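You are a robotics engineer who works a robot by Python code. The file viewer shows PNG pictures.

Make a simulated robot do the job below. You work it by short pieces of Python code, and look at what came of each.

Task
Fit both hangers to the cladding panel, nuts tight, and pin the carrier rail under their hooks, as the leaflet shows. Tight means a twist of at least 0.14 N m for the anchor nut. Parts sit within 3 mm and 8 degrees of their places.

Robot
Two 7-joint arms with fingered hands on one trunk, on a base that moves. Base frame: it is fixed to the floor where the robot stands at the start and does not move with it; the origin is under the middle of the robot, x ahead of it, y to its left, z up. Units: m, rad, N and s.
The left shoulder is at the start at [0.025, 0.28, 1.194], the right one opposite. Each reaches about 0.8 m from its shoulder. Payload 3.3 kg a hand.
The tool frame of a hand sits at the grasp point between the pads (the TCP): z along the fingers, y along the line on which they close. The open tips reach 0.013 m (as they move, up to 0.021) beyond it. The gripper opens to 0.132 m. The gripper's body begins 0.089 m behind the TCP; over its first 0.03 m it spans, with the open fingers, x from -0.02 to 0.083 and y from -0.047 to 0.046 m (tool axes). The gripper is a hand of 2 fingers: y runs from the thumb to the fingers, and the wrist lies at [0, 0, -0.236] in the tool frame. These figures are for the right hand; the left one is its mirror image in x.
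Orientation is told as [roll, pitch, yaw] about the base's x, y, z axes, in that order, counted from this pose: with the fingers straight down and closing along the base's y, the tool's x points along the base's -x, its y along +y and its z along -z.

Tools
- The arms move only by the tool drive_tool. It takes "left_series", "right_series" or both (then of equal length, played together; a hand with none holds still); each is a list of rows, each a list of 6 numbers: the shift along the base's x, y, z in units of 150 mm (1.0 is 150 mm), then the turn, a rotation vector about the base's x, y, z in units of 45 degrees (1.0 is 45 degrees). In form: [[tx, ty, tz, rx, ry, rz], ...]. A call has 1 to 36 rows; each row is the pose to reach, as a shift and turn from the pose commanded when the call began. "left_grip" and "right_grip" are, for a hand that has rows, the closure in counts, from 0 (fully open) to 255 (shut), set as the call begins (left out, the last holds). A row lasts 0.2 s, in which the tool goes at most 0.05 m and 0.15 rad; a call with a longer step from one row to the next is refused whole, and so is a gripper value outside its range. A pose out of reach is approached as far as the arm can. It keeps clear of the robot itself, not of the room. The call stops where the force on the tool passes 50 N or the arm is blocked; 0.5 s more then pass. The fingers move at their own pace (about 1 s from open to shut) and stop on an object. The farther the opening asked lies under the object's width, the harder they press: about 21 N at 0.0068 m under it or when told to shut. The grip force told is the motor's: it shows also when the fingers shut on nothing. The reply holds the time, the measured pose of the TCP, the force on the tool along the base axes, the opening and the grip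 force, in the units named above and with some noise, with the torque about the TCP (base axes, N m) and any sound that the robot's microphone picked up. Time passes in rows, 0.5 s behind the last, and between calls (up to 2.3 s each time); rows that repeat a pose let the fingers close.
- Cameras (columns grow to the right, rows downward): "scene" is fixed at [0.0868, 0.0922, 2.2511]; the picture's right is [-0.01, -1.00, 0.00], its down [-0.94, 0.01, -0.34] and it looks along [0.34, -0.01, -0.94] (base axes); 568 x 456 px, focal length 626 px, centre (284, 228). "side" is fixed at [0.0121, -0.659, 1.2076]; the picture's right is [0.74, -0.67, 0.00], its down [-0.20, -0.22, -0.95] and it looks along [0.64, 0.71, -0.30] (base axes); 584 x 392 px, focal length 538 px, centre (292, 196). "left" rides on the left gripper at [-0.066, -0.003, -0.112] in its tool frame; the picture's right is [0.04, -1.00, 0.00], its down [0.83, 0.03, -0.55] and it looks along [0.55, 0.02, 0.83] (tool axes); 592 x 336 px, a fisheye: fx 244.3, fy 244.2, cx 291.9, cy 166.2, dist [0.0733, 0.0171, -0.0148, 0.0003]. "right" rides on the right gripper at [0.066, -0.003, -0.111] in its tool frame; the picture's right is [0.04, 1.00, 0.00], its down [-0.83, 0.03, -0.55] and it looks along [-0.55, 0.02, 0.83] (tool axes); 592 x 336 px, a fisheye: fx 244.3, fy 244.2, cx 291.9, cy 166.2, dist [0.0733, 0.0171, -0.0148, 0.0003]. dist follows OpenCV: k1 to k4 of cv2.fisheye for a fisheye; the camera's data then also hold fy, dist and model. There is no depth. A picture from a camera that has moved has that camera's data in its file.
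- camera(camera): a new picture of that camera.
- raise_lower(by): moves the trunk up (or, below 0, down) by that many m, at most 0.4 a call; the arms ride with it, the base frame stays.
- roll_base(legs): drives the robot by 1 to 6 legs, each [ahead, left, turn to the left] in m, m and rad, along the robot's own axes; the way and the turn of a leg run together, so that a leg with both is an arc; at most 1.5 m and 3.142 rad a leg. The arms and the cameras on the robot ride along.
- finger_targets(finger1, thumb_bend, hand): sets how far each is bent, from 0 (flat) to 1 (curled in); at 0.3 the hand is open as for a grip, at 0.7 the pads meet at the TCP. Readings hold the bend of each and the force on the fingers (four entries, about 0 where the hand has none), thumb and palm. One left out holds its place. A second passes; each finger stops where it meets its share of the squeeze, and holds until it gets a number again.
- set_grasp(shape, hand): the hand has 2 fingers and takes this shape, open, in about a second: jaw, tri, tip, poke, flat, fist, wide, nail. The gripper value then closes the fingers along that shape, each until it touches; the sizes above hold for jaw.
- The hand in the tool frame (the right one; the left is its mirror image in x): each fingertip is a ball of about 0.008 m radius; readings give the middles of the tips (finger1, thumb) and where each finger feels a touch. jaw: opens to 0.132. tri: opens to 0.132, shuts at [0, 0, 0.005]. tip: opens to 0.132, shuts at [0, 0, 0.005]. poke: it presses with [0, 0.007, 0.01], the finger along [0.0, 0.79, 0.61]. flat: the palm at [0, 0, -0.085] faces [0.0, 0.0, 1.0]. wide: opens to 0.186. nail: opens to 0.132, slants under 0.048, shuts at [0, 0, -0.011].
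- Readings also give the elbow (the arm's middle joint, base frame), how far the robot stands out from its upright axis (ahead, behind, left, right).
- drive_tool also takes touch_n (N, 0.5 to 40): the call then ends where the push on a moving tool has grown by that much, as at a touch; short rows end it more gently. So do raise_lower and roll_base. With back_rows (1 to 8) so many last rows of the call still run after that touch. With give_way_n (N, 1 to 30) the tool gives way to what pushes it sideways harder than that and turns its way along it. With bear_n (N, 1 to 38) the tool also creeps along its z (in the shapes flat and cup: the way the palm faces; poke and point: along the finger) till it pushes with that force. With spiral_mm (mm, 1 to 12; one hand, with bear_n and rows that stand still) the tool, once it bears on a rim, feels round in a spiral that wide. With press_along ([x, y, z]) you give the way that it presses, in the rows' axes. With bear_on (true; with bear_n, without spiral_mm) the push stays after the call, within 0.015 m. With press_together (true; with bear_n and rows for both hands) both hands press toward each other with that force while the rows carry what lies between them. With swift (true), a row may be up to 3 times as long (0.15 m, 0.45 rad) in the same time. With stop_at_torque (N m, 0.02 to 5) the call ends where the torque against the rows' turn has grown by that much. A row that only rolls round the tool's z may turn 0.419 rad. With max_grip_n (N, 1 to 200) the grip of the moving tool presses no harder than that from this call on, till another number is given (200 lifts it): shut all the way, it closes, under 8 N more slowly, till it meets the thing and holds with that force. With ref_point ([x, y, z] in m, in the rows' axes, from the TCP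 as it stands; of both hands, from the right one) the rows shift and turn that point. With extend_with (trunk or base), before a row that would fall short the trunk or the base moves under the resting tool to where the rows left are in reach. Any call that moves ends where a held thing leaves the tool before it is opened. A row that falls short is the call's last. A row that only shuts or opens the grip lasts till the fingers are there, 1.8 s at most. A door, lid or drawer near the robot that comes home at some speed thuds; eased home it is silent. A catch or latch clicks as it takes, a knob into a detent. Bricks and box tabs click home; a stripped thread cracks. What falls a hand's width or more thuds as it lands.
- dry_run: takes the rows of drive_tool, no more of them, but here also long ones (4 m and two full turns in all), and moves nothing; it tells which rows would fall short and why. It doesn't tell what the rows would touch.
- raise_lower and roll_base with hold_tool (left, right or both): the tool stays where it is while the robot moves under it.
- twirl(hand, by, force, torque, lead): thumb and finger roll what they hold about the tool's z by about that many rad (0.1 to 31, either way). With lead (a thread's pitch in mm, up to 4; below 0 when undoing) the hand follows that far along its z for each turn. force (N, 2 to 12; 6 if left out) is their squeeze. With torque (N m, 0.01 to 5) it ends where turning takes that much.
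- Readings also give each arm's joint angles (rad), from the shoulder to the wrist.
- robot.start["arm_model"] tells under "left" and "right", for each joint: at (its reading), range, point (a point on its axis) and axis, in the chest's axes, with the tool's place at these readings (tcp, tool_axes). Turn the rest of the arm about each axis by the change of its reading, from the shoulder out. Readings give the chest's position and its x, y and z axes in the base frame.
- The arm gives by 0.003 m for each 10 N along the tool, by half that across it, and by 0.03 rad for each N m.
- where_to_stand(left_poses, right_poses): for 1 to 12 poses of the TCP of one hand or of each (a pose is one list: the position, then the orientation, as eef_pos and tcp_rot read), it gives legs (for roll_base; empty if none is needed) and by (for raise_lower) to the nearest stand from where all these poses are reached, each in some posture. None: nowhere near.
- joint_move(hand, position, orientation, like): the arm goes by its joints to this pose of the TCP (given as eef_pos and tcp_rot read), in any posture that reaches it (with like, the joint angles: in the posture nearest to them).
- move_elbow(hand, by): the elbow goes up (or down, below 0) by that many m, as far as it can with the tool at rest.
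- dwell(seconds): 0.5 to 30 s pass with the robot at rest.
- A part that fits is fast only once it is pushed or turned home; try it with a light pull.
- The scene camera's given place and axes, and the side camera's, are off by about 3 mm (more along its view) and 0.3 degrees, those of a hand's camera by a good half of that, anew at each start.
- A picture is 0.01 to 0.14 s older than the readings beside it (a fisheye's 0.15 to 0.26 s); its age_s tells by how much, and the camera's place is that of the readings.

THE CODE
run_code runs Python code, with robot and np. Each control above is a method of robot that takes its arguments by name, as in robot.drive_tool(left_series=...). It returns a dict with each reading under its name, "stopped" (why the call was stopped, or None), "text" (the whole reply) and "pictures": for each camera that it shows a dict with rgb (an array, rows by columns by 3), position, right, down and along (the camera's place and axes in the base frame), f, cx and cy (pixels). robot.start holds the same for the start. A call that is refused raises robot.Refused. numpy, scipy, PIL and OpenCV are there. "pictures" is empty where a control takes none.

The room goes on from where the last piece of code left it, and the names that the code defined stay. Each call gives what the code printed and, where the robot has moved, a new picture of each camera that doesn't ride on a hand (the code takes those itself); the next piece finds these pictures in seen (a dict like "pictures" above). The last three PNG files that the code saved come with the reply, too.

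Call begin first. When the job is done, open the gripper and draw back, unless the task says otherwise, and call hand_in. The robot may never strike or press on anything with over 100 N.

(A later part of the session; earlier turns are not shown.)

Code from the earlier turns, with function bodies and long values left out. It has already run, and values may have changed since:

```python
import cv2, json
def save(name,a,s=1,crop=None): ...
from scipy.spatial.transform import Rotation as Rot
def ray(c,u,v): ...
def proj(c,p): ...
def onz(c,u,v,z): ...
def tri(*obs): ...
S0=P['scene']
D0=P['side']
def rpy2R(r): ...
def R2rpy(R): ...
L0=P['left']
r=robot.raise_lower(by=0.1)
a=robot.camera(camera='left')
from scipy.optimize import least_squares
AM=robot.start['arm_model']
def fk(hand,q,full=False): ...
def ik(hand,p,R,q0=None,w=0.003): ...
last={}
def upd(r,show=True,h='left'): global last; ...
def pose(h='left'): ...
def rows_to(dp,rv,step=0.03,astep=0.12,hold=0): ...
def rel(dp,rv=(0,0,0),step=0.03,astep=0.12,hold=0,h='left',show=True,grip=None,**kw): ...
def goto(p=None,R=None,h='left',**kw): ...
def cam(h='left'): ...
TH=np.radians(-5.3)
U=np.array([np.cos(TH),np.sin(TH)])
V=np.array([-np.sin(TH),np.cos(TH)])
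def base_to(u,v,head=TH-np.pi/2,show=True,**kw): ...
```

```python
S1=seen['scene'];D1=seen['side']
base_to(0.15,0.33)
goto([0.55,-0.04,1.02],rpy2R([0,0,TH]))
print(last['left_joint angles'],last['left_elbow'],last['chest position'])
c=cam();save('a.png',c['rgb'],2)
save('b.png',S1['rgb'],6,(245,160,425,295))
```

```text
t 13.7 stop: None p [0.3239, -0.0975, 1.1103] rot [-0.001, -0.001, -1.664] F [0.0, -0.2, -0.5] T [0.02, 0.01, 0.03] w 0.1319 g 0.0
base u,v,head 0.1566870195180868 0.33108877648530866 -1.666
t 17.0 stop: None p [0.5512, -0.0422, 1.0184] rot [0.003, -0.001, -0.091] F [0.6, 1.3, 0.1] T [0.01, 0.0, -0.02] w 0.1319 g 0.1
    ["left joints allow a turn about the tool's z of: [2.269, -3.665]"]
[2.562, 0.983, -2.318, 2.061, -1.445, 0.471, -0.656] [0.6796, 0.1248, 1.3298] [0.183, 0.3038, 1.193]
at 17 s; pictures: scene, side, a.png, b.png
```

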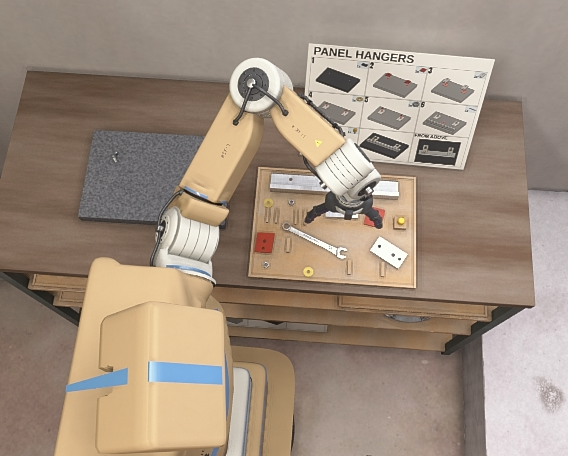

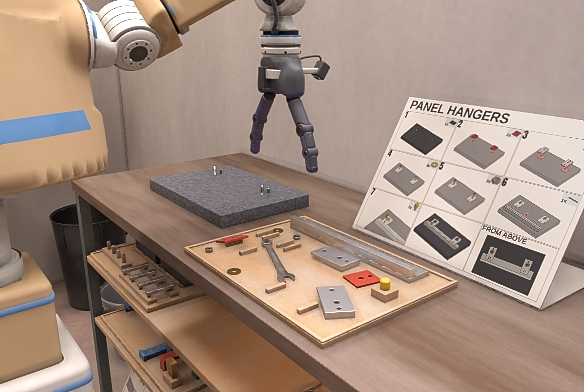

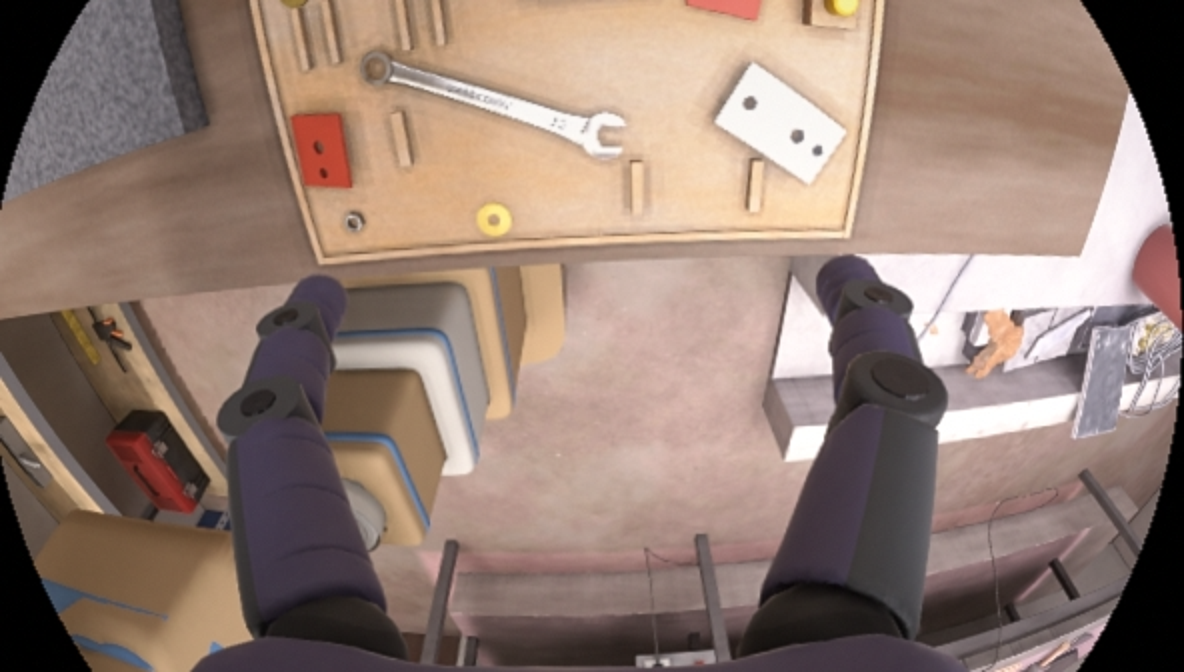

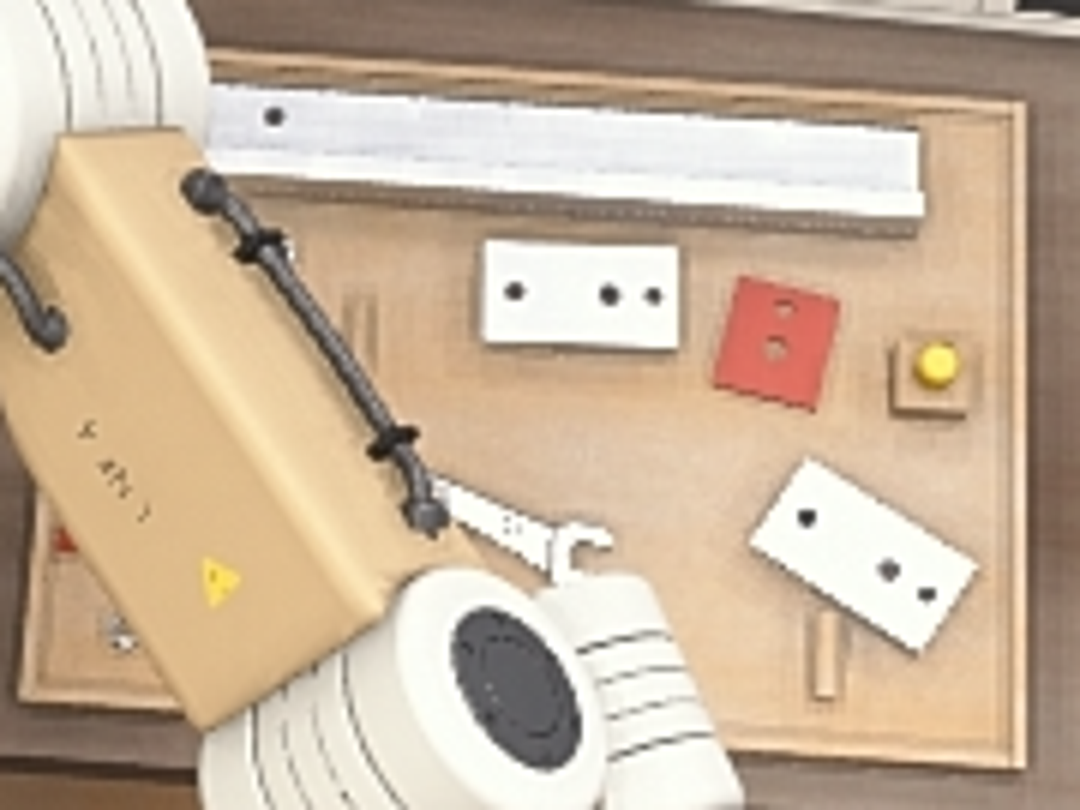

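```python
views=[c]
goto([0.58,-0.0,1.0],rpy2R([0,0,TH+np.pi/2]));c=cam();views.append(c);save('a.png',c['rgb'],2)
goto([0.62,-0.05,0.98],rpy2R([0,0,TH+np.pi-0.02]));c=cam();views.append(c);save('b.png',c['rgb'],2)
print(last['left_joint angles'],last['left_elbow'],last['chest position'])
```

```text
t 21.0 stop: None p [0.5776, 0.003, 1.0016] rot [0.0, 0.001, 1.47] F [-0.9, 0.0, -0.2] T [0.02, 0.03, 0.02] w 0.1319 g 0.1
    ["left joints allow a turn about the tool's z of: [3.84, -2.094]"]
t 24.1 stop: None p [0.6206, -0.0503, 0.9795] rot [0.0, -0.001, 3.037] F [-0.3, 0.5, 0.2] T [0.03, -0.02, 0.03] w 0.1319 g 0.0
    ["left joints allow a turn about the tool's z of: [5.061, -0.698]"]
[2.578, 1.112, -2.506, 1.906, -1.435, 0.353, 2.183] [0.7012, 0.1415, 1.3015] [0.1831, 0.3038, 1.1932]
at 24 s; pictures: scene, side, a.png, b.png
```

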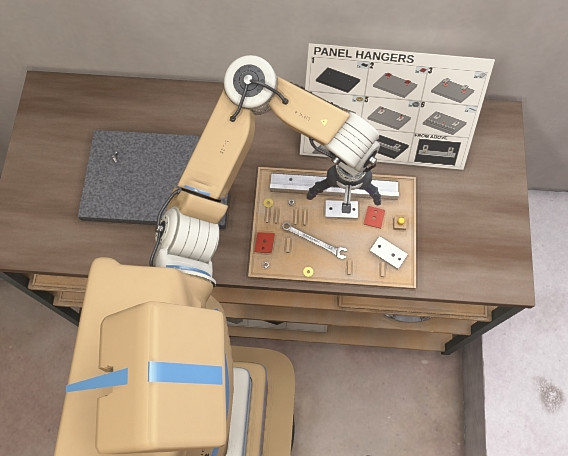

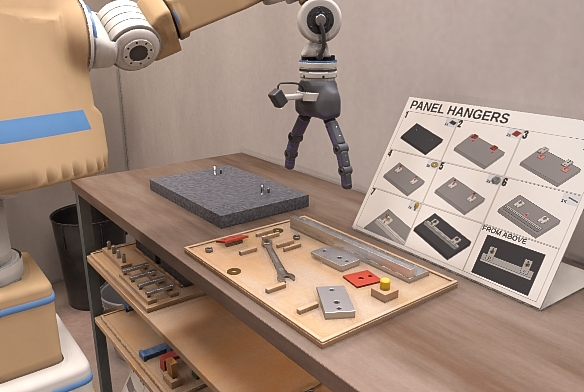

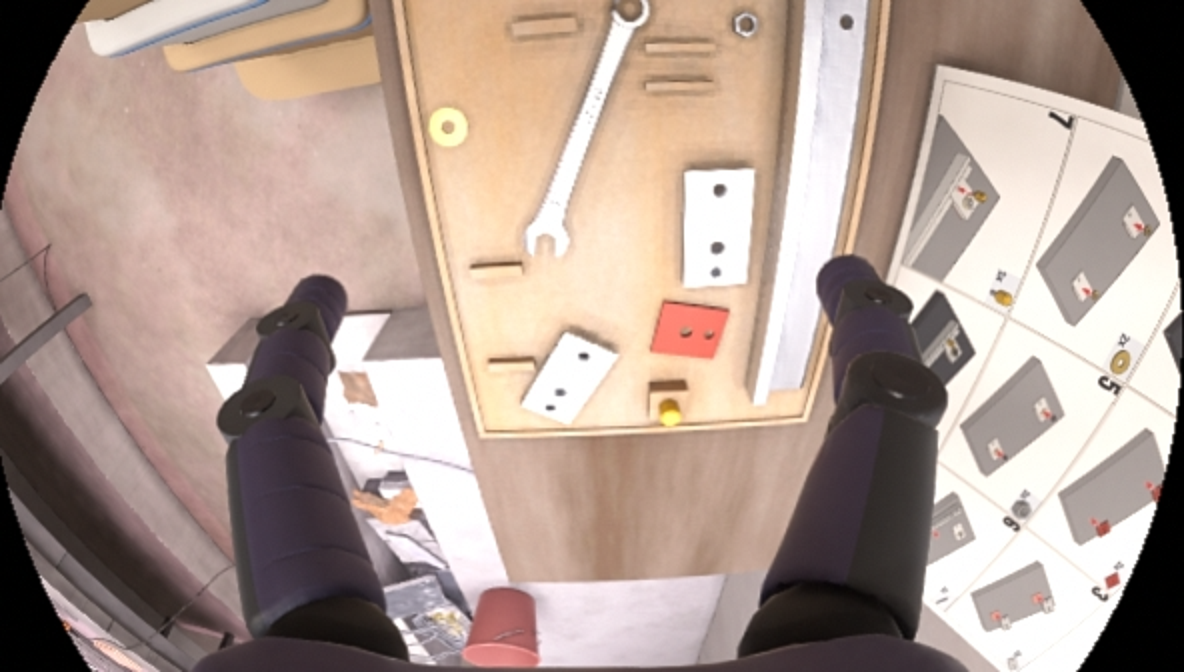

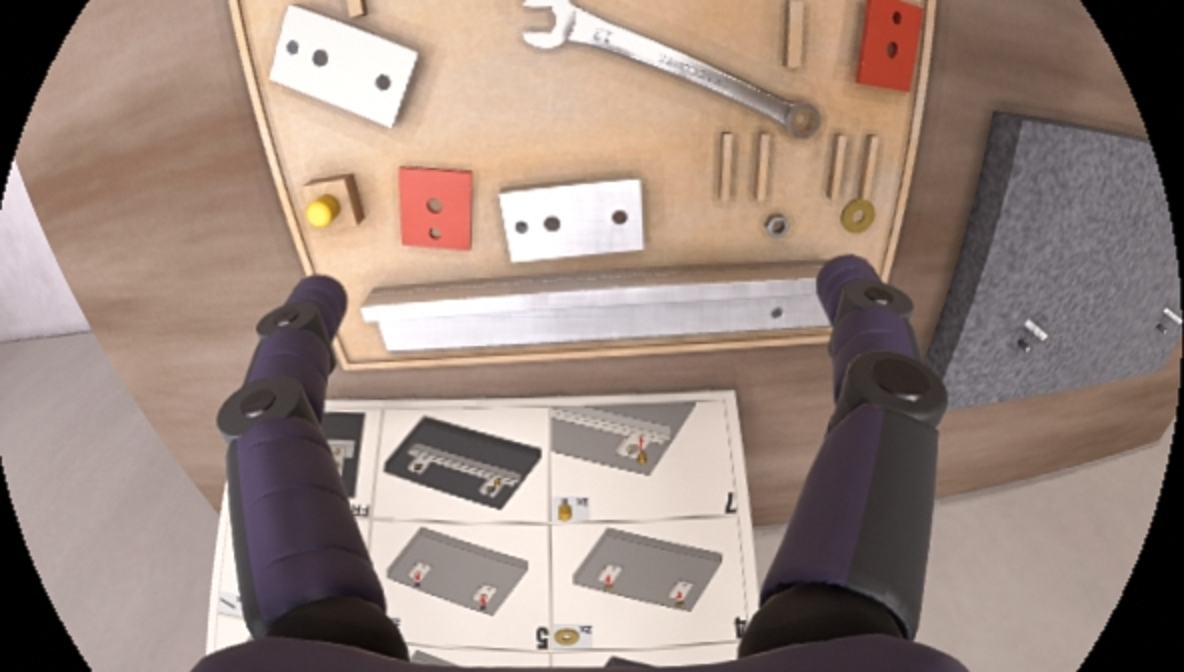

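```python
LA=np.array([0.8133,0.038,0.803]);LB=np.array([0.7643,-0.3768,0.804]);LC=np.array([0.9596,0.0206,1.065])
le1=(LB-LA)/np.linalg.norm(LB-LA);le2=LC-LA;le2-=le1*(le2@le1);le2/=np.linalg.norm(le2);ln=np.cross(le1,le2)
print(ln,np.linalg.norm(LB-LA),np.linalg.norm(LC-LA))
def rect(c,o,e1,e2,w,h,res):
    xs=np.arange(0,w,res);ys=np.arange(0,h,res)
    Pp=o+xs[None,:,None]*e1+ys[:,None,None]*e2
    uv=proj(c,Pp).astype(np.float32)
    return cv2.remap(np.ascontiguousarray(c['rgb']),uv[...,0],uv[...,1],cv2.INTER_CUBIC)
base_to(0.15,0.25)
Rl=Rot.from_rotvec(np.r_[V,0]*-0.35).as_matrix()@rpy2R([0,0,TH+np.pi-0.02])
print(Rl)
def leafpose(a,b,d=0.055): return LA+a*le1+b*le2+d*ln
for ab in [(0.12,0.09),(0.12,0.19),(0.3,0.19),(0.3,0.09)]:
    p=leafpose(*ab);p0,Rc=pose()
    print(p,robot.dry_run(left_series=rows_to(p-p0,Rot.from_matrix(Rl@Rc.T).as_rotvec()))['text'])
```

```text
[-0.8655  0.1034  0.4902] 0.41768533610841546 0.300583515848757
t 25.9 stop: None p [0.6079, -0.1349, 0.9793] rot [0.0, -0.001, 3.035] F [0.0, -0.2, -1.1] T [0.01, 0.01, -0.02] w 0.1319 g 0.1
base u,v,head 0.14554992406832576 0.2432846472831868 -1.657
[[ 0.9333 -0.1111  0.3414]
 [-0.1067 -0.9938 -0.0317]
 [ 0.3428 -0.0069 -0.9394]]
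[ 0.7955 -0.0805  0.9087] left hand would fall short: row 2, 3, 4, 5, 6, 7 (row 2: joint 3, 5 at its end (1 is at the shoulder); short by 0.025 m and 0.035 rad; another posture of the arm reaches the last pose; with extend_with the robot looks for a place from which the rows are in reach)
left fingertips at the last pose, as now bent (base frame): [[0.788, -0.153, 0.904], [0.805, -0.005, 0.905]]
[ 0.8442 -0.086   0.9959] left hand would fall short: row 1, 2, 3, 4, 5, 6, 7, 8, 9 (row 1: joint 3, 5 at its end (1 is at the shoulder); short by 0.003 m and 0.0 rad; another posture of the arm reaches the last pose; with extend_with the robot looks for a place from which the rows are in reach)
left fingertips at the last pose, as now bent (base frame): [[0.837, -0.159, 0.991], [0.853, -0.011, 0.992]]
[ 0.823  -0.2648  0.9963] left hand would fall short: row 9 (row 9: joint 3, 5 at its end (1 is at the shoulder); short by 0.027 m and 0.035 rad; another posture of the arm reaches the last pose; with extend_with the robot looks for a place from which the rows are in reach)
left fingertips at the last pose, as now bent (base frame): [[0.815, -0.338, 0.991], [0.832, -0.19, 0.992]]
[ 0.7743 -0.2592  0.9091] every row is in reach
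left fingertips at the last pose, as now bent (base frame): [[0.767, -0.332, 0.904], [0.783, -0.184, 0.905]]
at 26 s; pictures: scene, side
```

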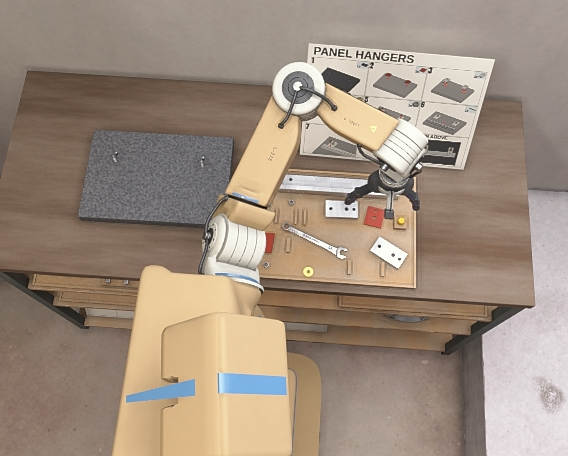

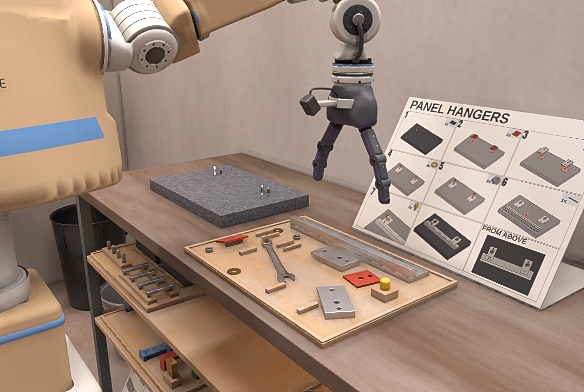

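```python
goto(leafpose(0.3,0.08),Rl)
c=cam();lv=[c]
save('a.png',rect(c,LA+0.3*le2+0.12*le1,le1,-le2,0.31,0.31,0.0003))
print(last['left_joint angles'])
```

```text
t 28.1 stop: None p [0.7713, -0.2575, 0.8996] rot [-0.008, 0.346, 3.026] F [0.3, 0.1, -0.3] T [-0.04, 0.02, -0.02] w 0.1319 g 0.0
    ["left joints allow a turn about the tool's z of: [4.712, -1.745]"]
[1.888, 0.813, -2.407, 0.871, -1.222, 0.197, 1.616]
at 28 s; pictures: scene, side, a.png
```

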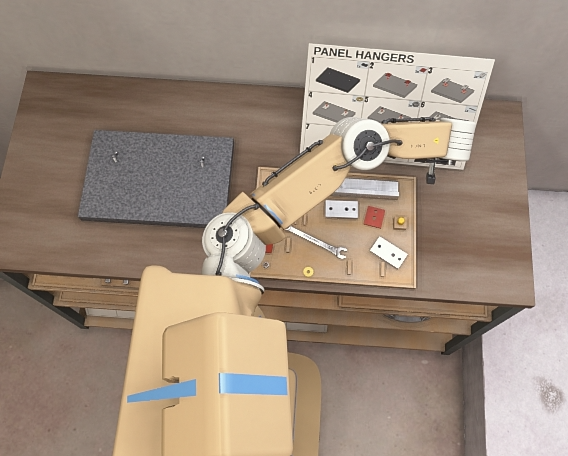

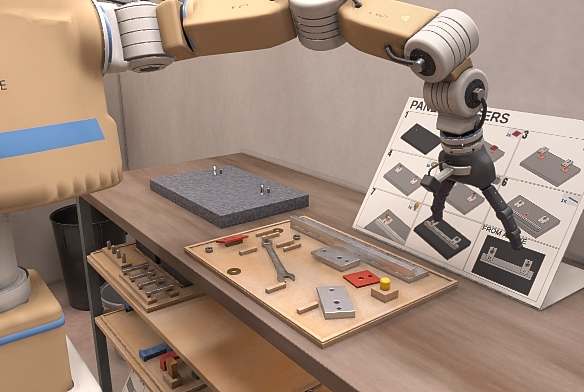

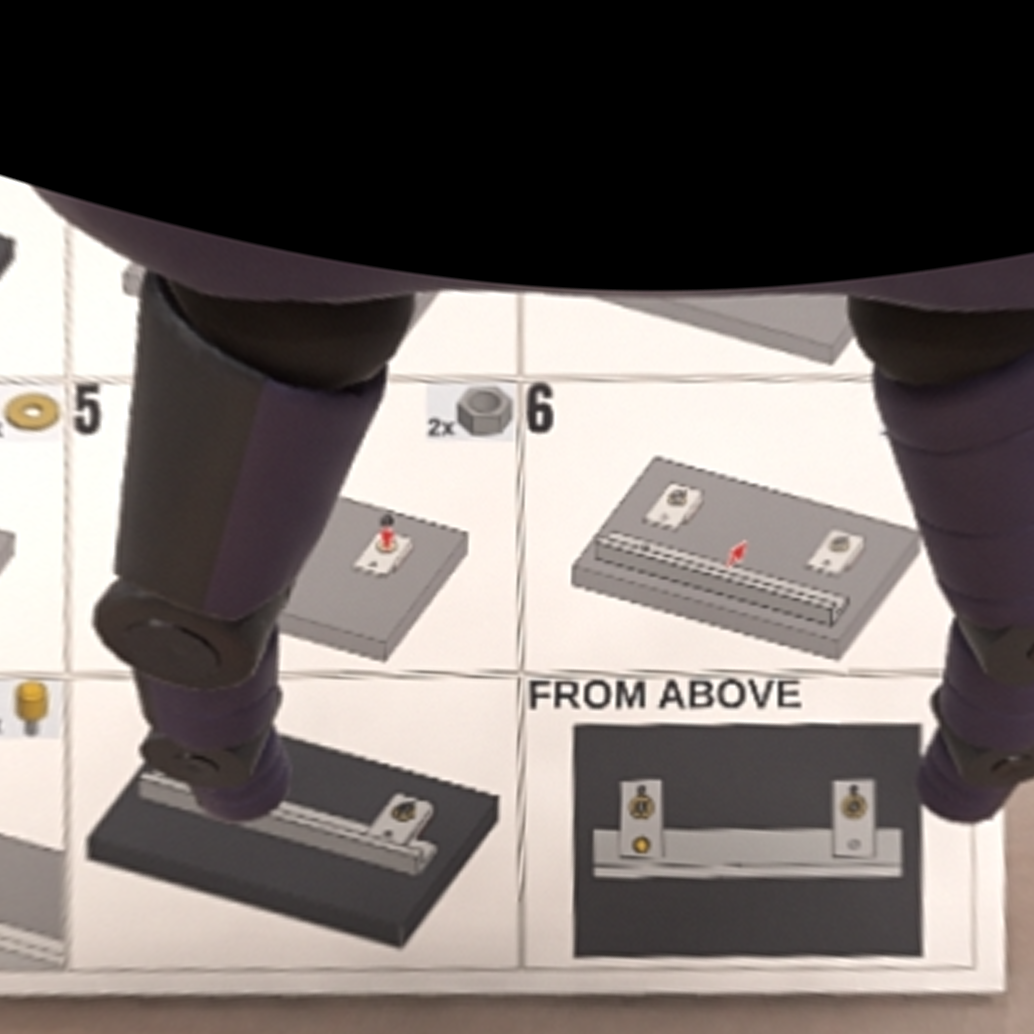

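```python
save('a.png',rect(c,LA+0.2*le2+0.27*le1,le1,-le2,0.15,0.2,0.00015))
rel(ln*0.01)
base_to(0.15,0.41)
c=cam();lv.append(c)
print((pose()[0]-LA)@ln)
save('b.png',rect(c,LA+0.2*le2+0.0*le1,le1,-le2,0.29,0.2,0.0002))
```

```text
t 29.2 stop: None p [0.7621, -0.2564, 0.9051] rot [-0.004, 0.348, 3.026] F [0.6, -1.0, -0.6] T [-0.01, -0.02, -0.01] w 0.1319 g 0.0
    ["left joints allow a turn about the tool's z of: [4.712, -1.571]"]
t 31.3 stop: None p [0.7811, -0.0911, 0.9064] rot [-0.004, 0.347, 3.024] F [-0.2, -0.8, -0.2] T [0.01, 0.03, -0.01] w 0.1319 g 0.1
base u,v,head 0.15130839238947397 0.41505091301250374 -1.667
0.06519846228165638
at 31 s; pictures: scene, side, a.png, b.png
```

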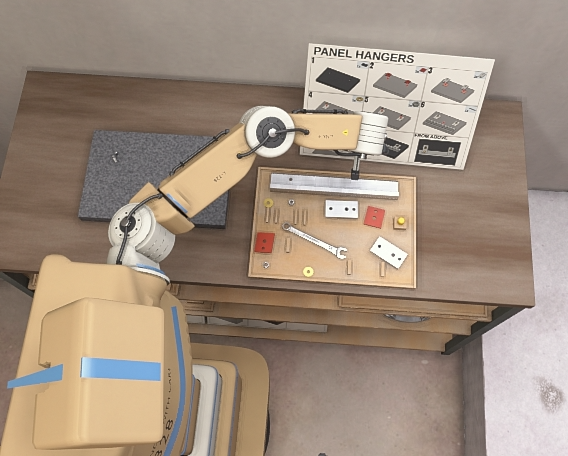

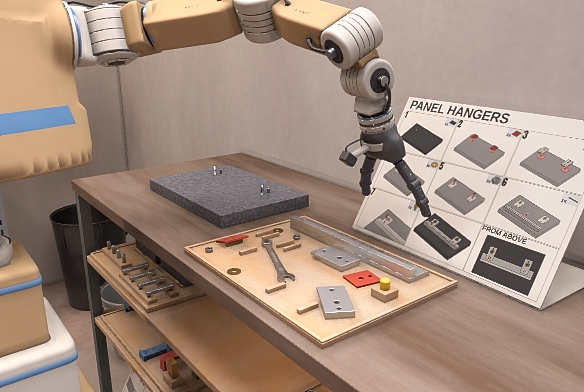

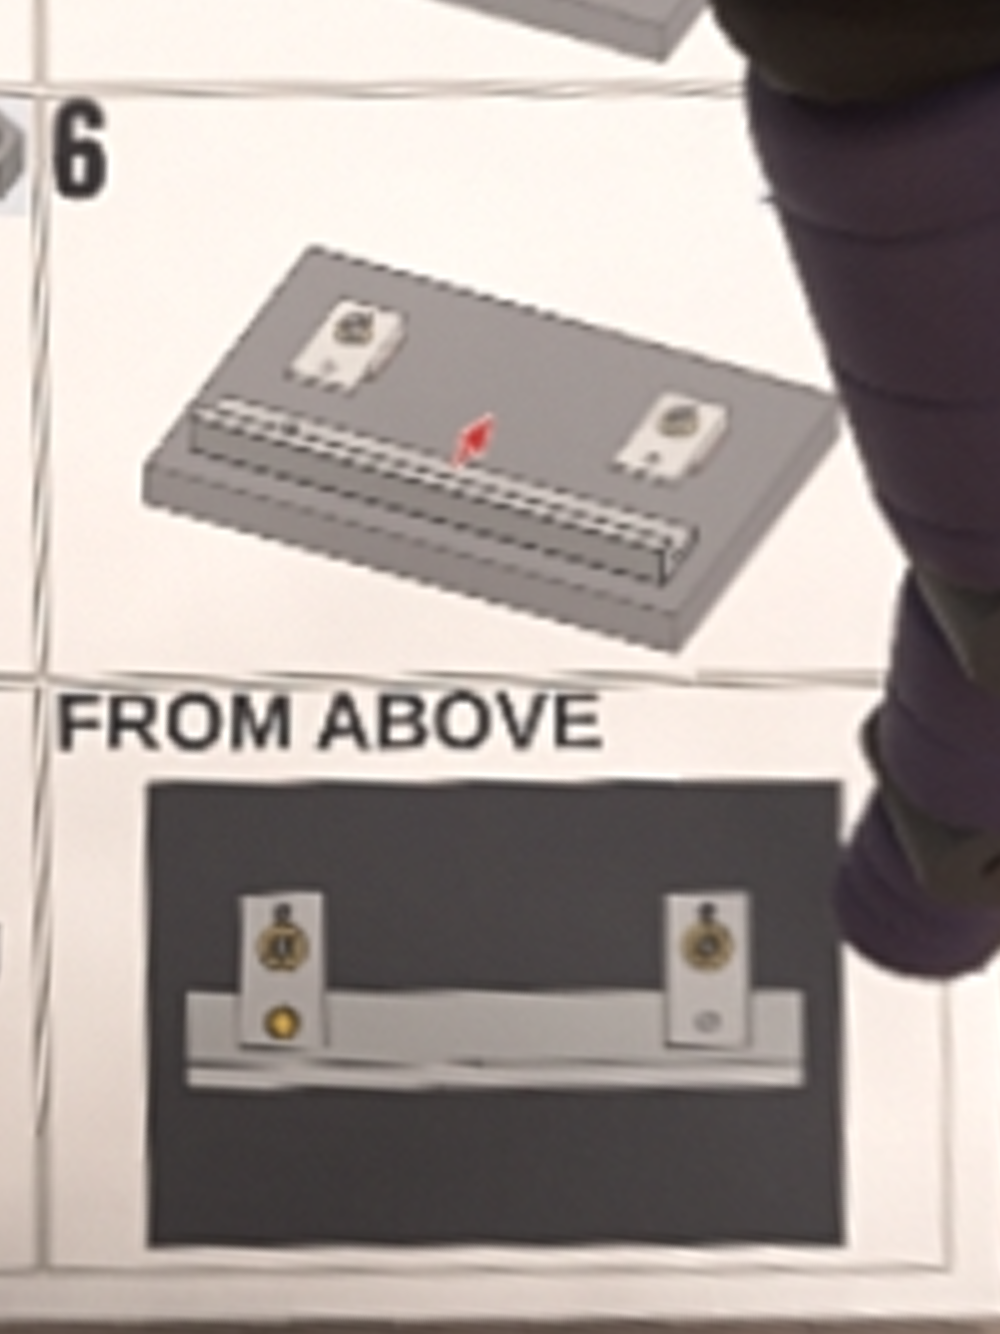

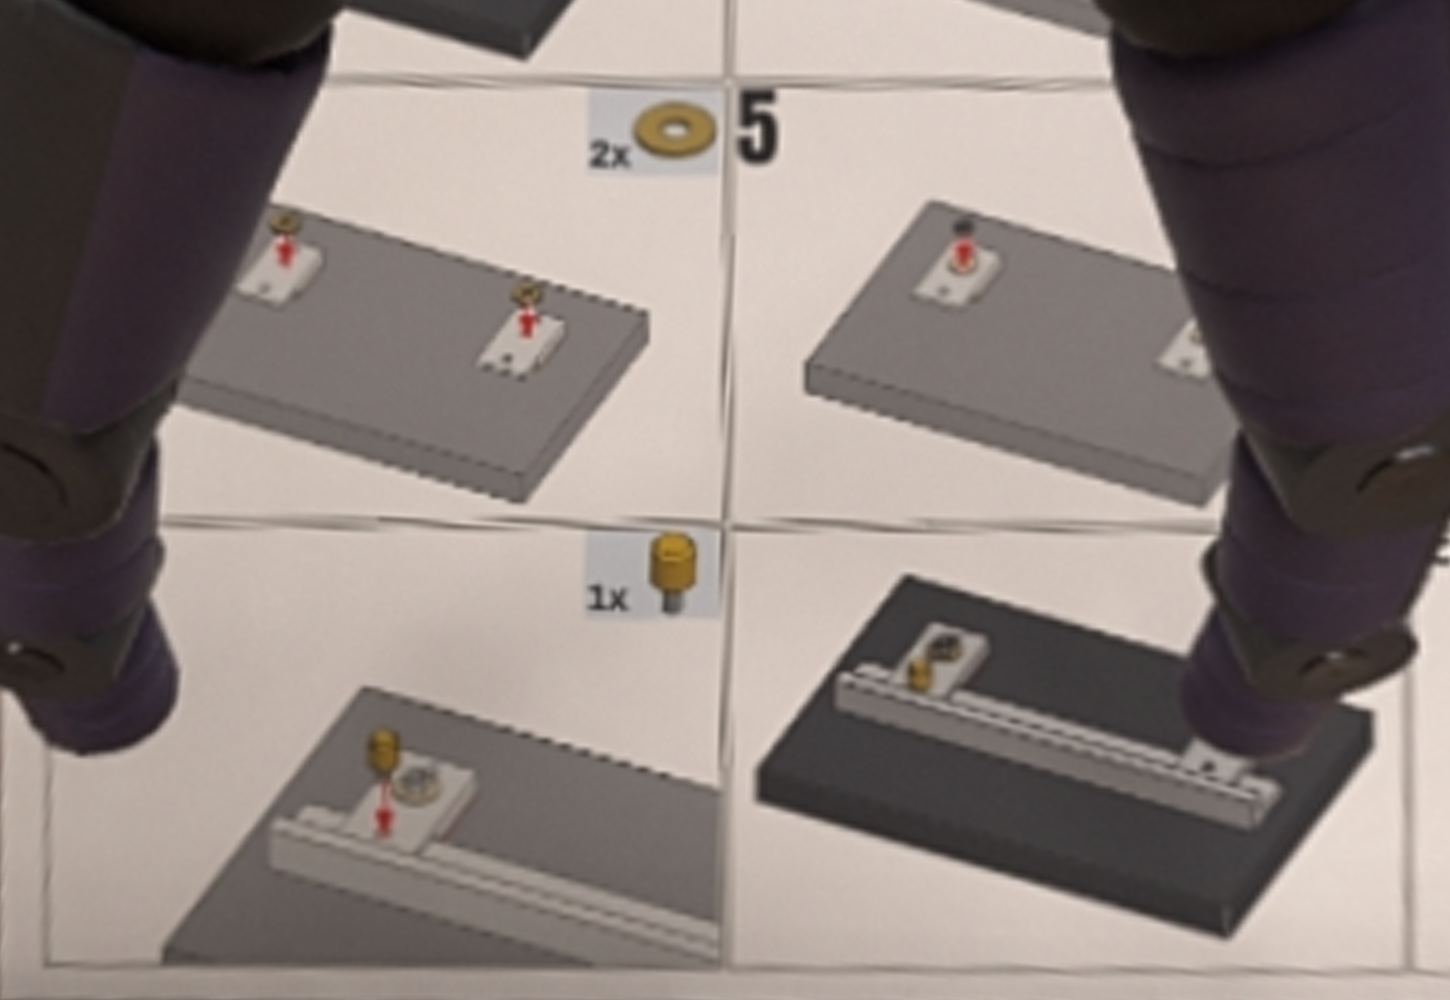

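```python
upd(robot.raise_lower(by=0.09))
base_to(0.15,0.25)
p=leafpose(0.29,0.175,0.06);p0,Rc=pose()
print(robot.dry_run(left_series=rows_to(p-p0,[0,0,0]))['text'])
goto(p)
c=cam();lv.append(c)
save('b.png',rect(c,LA+0.3*le2+0.12*le1,le1,-le2,0.3,0.13,0.0002))
```

```text
t 32.9 stop: None p [0.7822, -0.0922, 0.9942] rot [-0.004, 0.347, 3.024] F [-0.8, -0.7, 0.2] T [0.01, -0.01, 0.01] w 0.1319 g 0.0
t 35.5 stop: None p [0.7656, -0.2545, 0.9948] rot [-0.004, 0.347, 3.024] F [-0.5, 0.2, -0.2] T [0.01, 0.02, 0.0] w 0.1319 g 0.0
base u,v,head 0.15297793707023957 0.2509033494589776 -1.66
every row is in reach
left fingertips at the last pose, as now bent (base frame): [[0.806, -0.327, 0.982], [0.823, -0.179, 0.982]]
t 36.8 stop: None p [0.8141, -0.256, 0.9872] rot [-0.005, 0.347, 3.02] F [-1.0, 0.2, 0.0] T [-0.01, -0.01, 0.0] w 0.1319 g 0.1
    ["left joints allow a turn about the tool's z of: [4.538, -1.745]"]
at 37 s; pictures: scene, side, b.png
```

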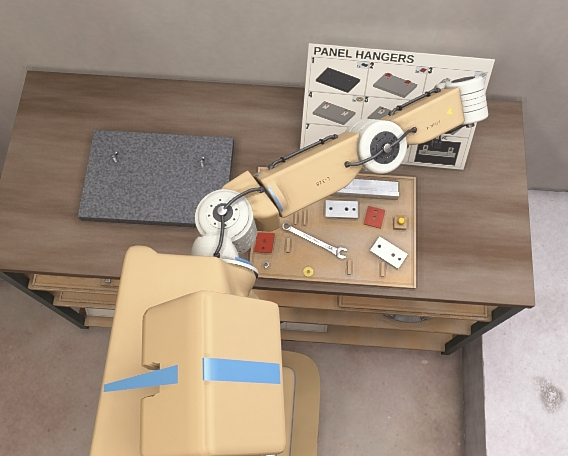

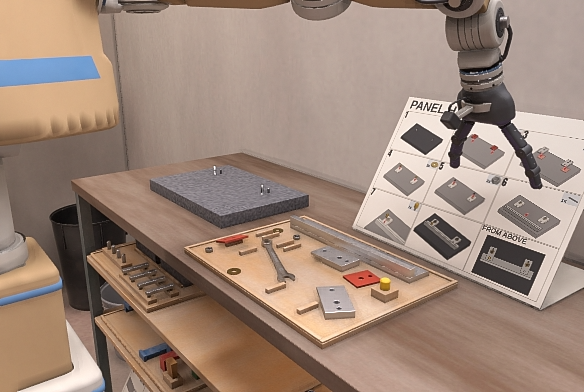

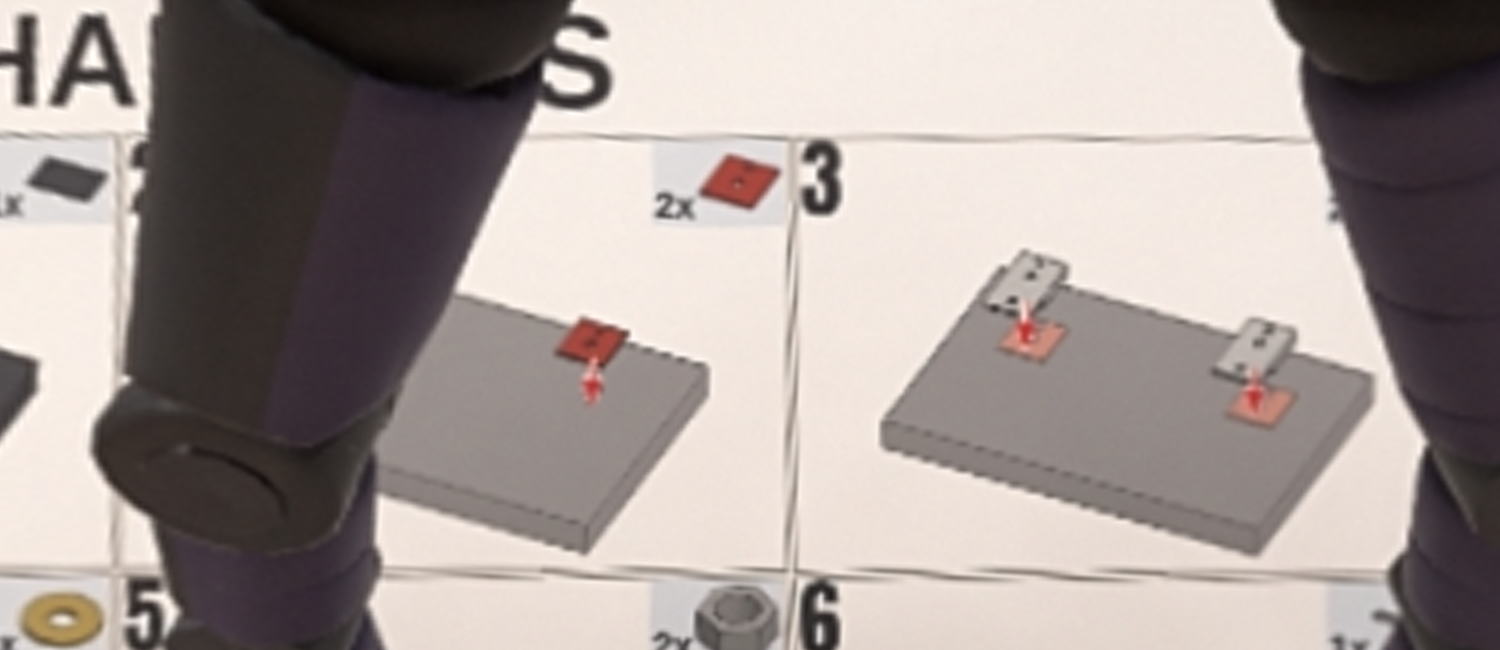

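```python
goto([0.70,-0.16,1.02],rpy2R([0,0,TH+np.pi-0.02]))
upd(robot.raise_lower(by=-0.07))
base_to(0.155,0.70)
def Rz(yaw): return rpy2R([0,0,yaw])
print(last['left_joint angles'],last['chest position'])
goto([0.775,0.283,0.92],Rz(TH+np.pi))
print(last['left_joint angles'],last['chest position'])
c=cam();pv=[c];save('a.png',c['rgb'],2)
```

```text
t 38.5 stop: None p [0.6984, -0.1557, 1.0215] rot [-0.003, 0.002, 3.036] F [-0.6, 1.0, 0.2] T [-0.02, 0.01, 0.03] w 0.1319 g 0.1
    ["left joints allow a turn about the tool's z of: [4.712, -1.222]"]
t 39.9 stop: None p [0.6983, -0.156, 0.9494] rot [-0.003, 0.0, 3.036] F [0.5, 0.2, -0.3] T [0.03, 0.02, 0.0] w 0.1319 g 0.1
t 43.2 stop: None p [0.7454, 0.2911, 0.9489] rot [0.0, 0.001, 3.043] F [-0.5, 0.7, 1.1] T [-0.04, 0.02, -0.04] w 0.1319 g 0.0
base u,v,head 0.1503695268880308 0.6936553073274 -1.659
[2.244, 1.21, -2.316, 1.463, -1.468, 0.225, 1.74] [0.2204, 0.6716, 1.2104]
t 44.1 stop: None p [0.7741, 0.2839, 0.9198] rot [-0.002, 0.001, 3.043] F [0.0, -0.1, 0.8] T [0.01, 0.02, 0.0] w 0.1319 g 0.1
    ["left joints allow a turn about the tool's z of: [4.538, -1.396]"]
[2.129, 1.187, -2.346, 1.293, -1.361, 0.258, 1.618] [0.2205, 0.6714, 1.2104]
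at 44 s; pictures: scene, side, a.png
```

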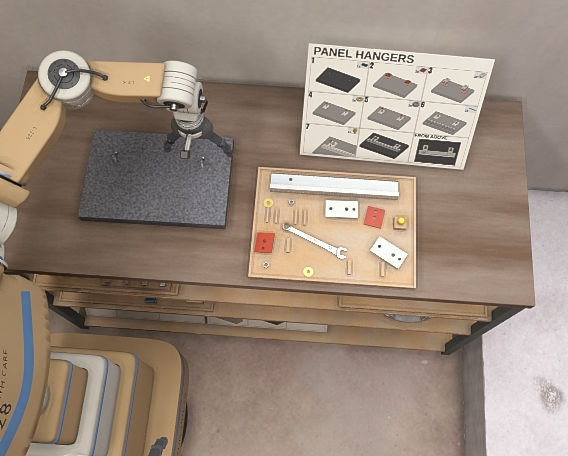

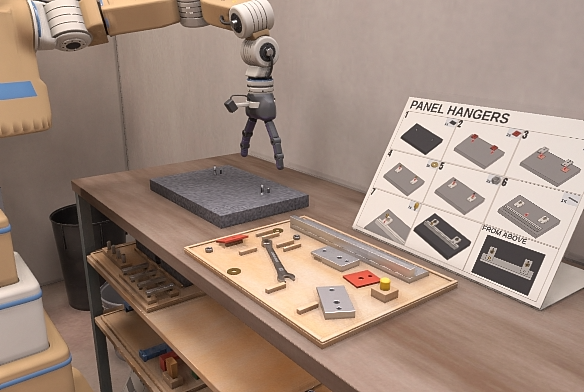

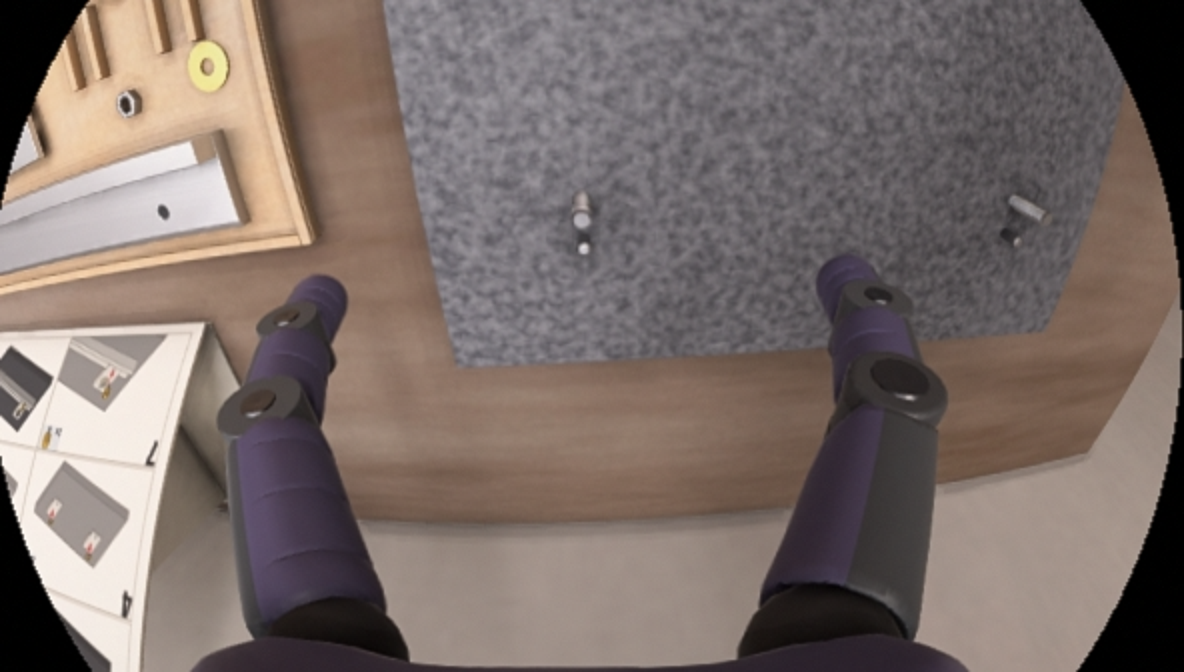

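```python
for i in range(4):
    c=cam();r=upd(robot.dwell(seconds=0.5),False);print(c['position'],c['along'],c['right'],c['age_s'],r['left_eef_pos'],r['left_tcp_rot'])
def snap(n=1):
    r=upd(robot.dwell(seconds=0.5),False)
    cs=[cam() for i in range(n)]
    c=dict(cs[0])
    if n>1:
        c['rgb']=np.mean([x['rgb'].astype(float) for x in cs],0).round().astype(np.uint8)
        for k in ['position','right','down','along']: c[k]=np.mean([x[k] for x in cs],0)
    c['tcp']=pose()
    return c
pv=[]
for yaw,p in [(np.pi,[0.775,0.283,0.92]),(np.pi,[0.775,0.283,0.885]),(np.pi*0.75,[0.775,0.283,0.885]),(np.pi/2,[0.775,0.283,0.885]),(np.pi/4,[0.775,0.283,0.885]),(0,[0.775,0.283,0.885]),(0,[0.775,0.283,0.92]),(0,[0.76,0.34,0.90])]:
    goto(p,Rz(TH+yaw),show=False);pv.append(snap(3));print(last['left_eef_pos'],last['left_tcp_rot'],last['left_joint angles'])
save('a.png',pv[1]['rgb'],2);save('b.png',pv[3]['rgb'],2);save('c.png',pv[5]['rgb'],2)
```

```text
[0.709  0.293  1.0306] [ 0.5476 -0.0758 -0.8333] [0.1391 0.9903 0.0014] 0.207 [0.774, 0.2838, 0.92] [0.0, 0.003, 3.043]
[0.7088 0.2931 1.0306] [ 0.5487 -0.077  -0.8325] [0.139  0.9903 0.0001] 0.218 [0.7739, 0.2839, 0.9201] [0.0, 0.001, 3.043]
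[0.7088 0.2932 1.0307] [ 0.5486 -0.077  -0.8326] [ 0.1387  0.9904 -0.0001] 0.228 [0.7739, 0.2839, 0.9201] [0.0, 0.001, 3.043]
[0.7087 0.2931 1.0307] [ 0.5486 -0.077  -0.8325] [ 0.1388  0.9904 -0.    ] 0.206 [0.7739, 0.2839, 0.9201] [0.0, 0.001, 3.043]
[0.775, 0.2831, 0.9204] [-0.003, 0.0, 3.05] [2.126, 1.183, -2.344, 1.286, -1.36, 0.26, 1.621]
[0.7751, 0.2824, 0.8853] [0.002, 0.001, 3.049] [2.009, 1.19, -2.332, 1.279, -1.25, 0.248, 1.641]
[0.7749, 0.2824, 0.8855] [-0.002, -0.004, 2.272] [2.0, 1.178, -2.334, 1.264, -1.25, 0.26, 0.859]
[0.775, 0.2827, 0.8848] [0.005, 0.0, 1.477] [1.963, 1.196, -2.262, 1.257, -1.279, 0.236, 0.042]
[0.7755, 0.2821, 0.885] [0.001, 0.01, 0.688] [2.009, 1.189, -2.337, 1.271, -1.244, 0.258, -0.728]
[0.7755, 0.2829, 0.8846] [-0.005, -0.005, -0.088] [1.957, 1.201, -2.25, 1.276, -1.278, 0.213, -1.508]
[0.7723, 0.284, 0.9181] [0.008, -0.003, -0.096] [2.054, 1.199, -2.231, 1.283, -1.403, 0.215, -1.534]
[0.7626, 0.3417, 0.9015] [-0.003, 0.002, -0.09] [2.114, 1.445, -2.185, 1.602, -1.468, 0.059, -1.431]
at 61 s; pictures: scene, side, a.png, b.png, c.png
```

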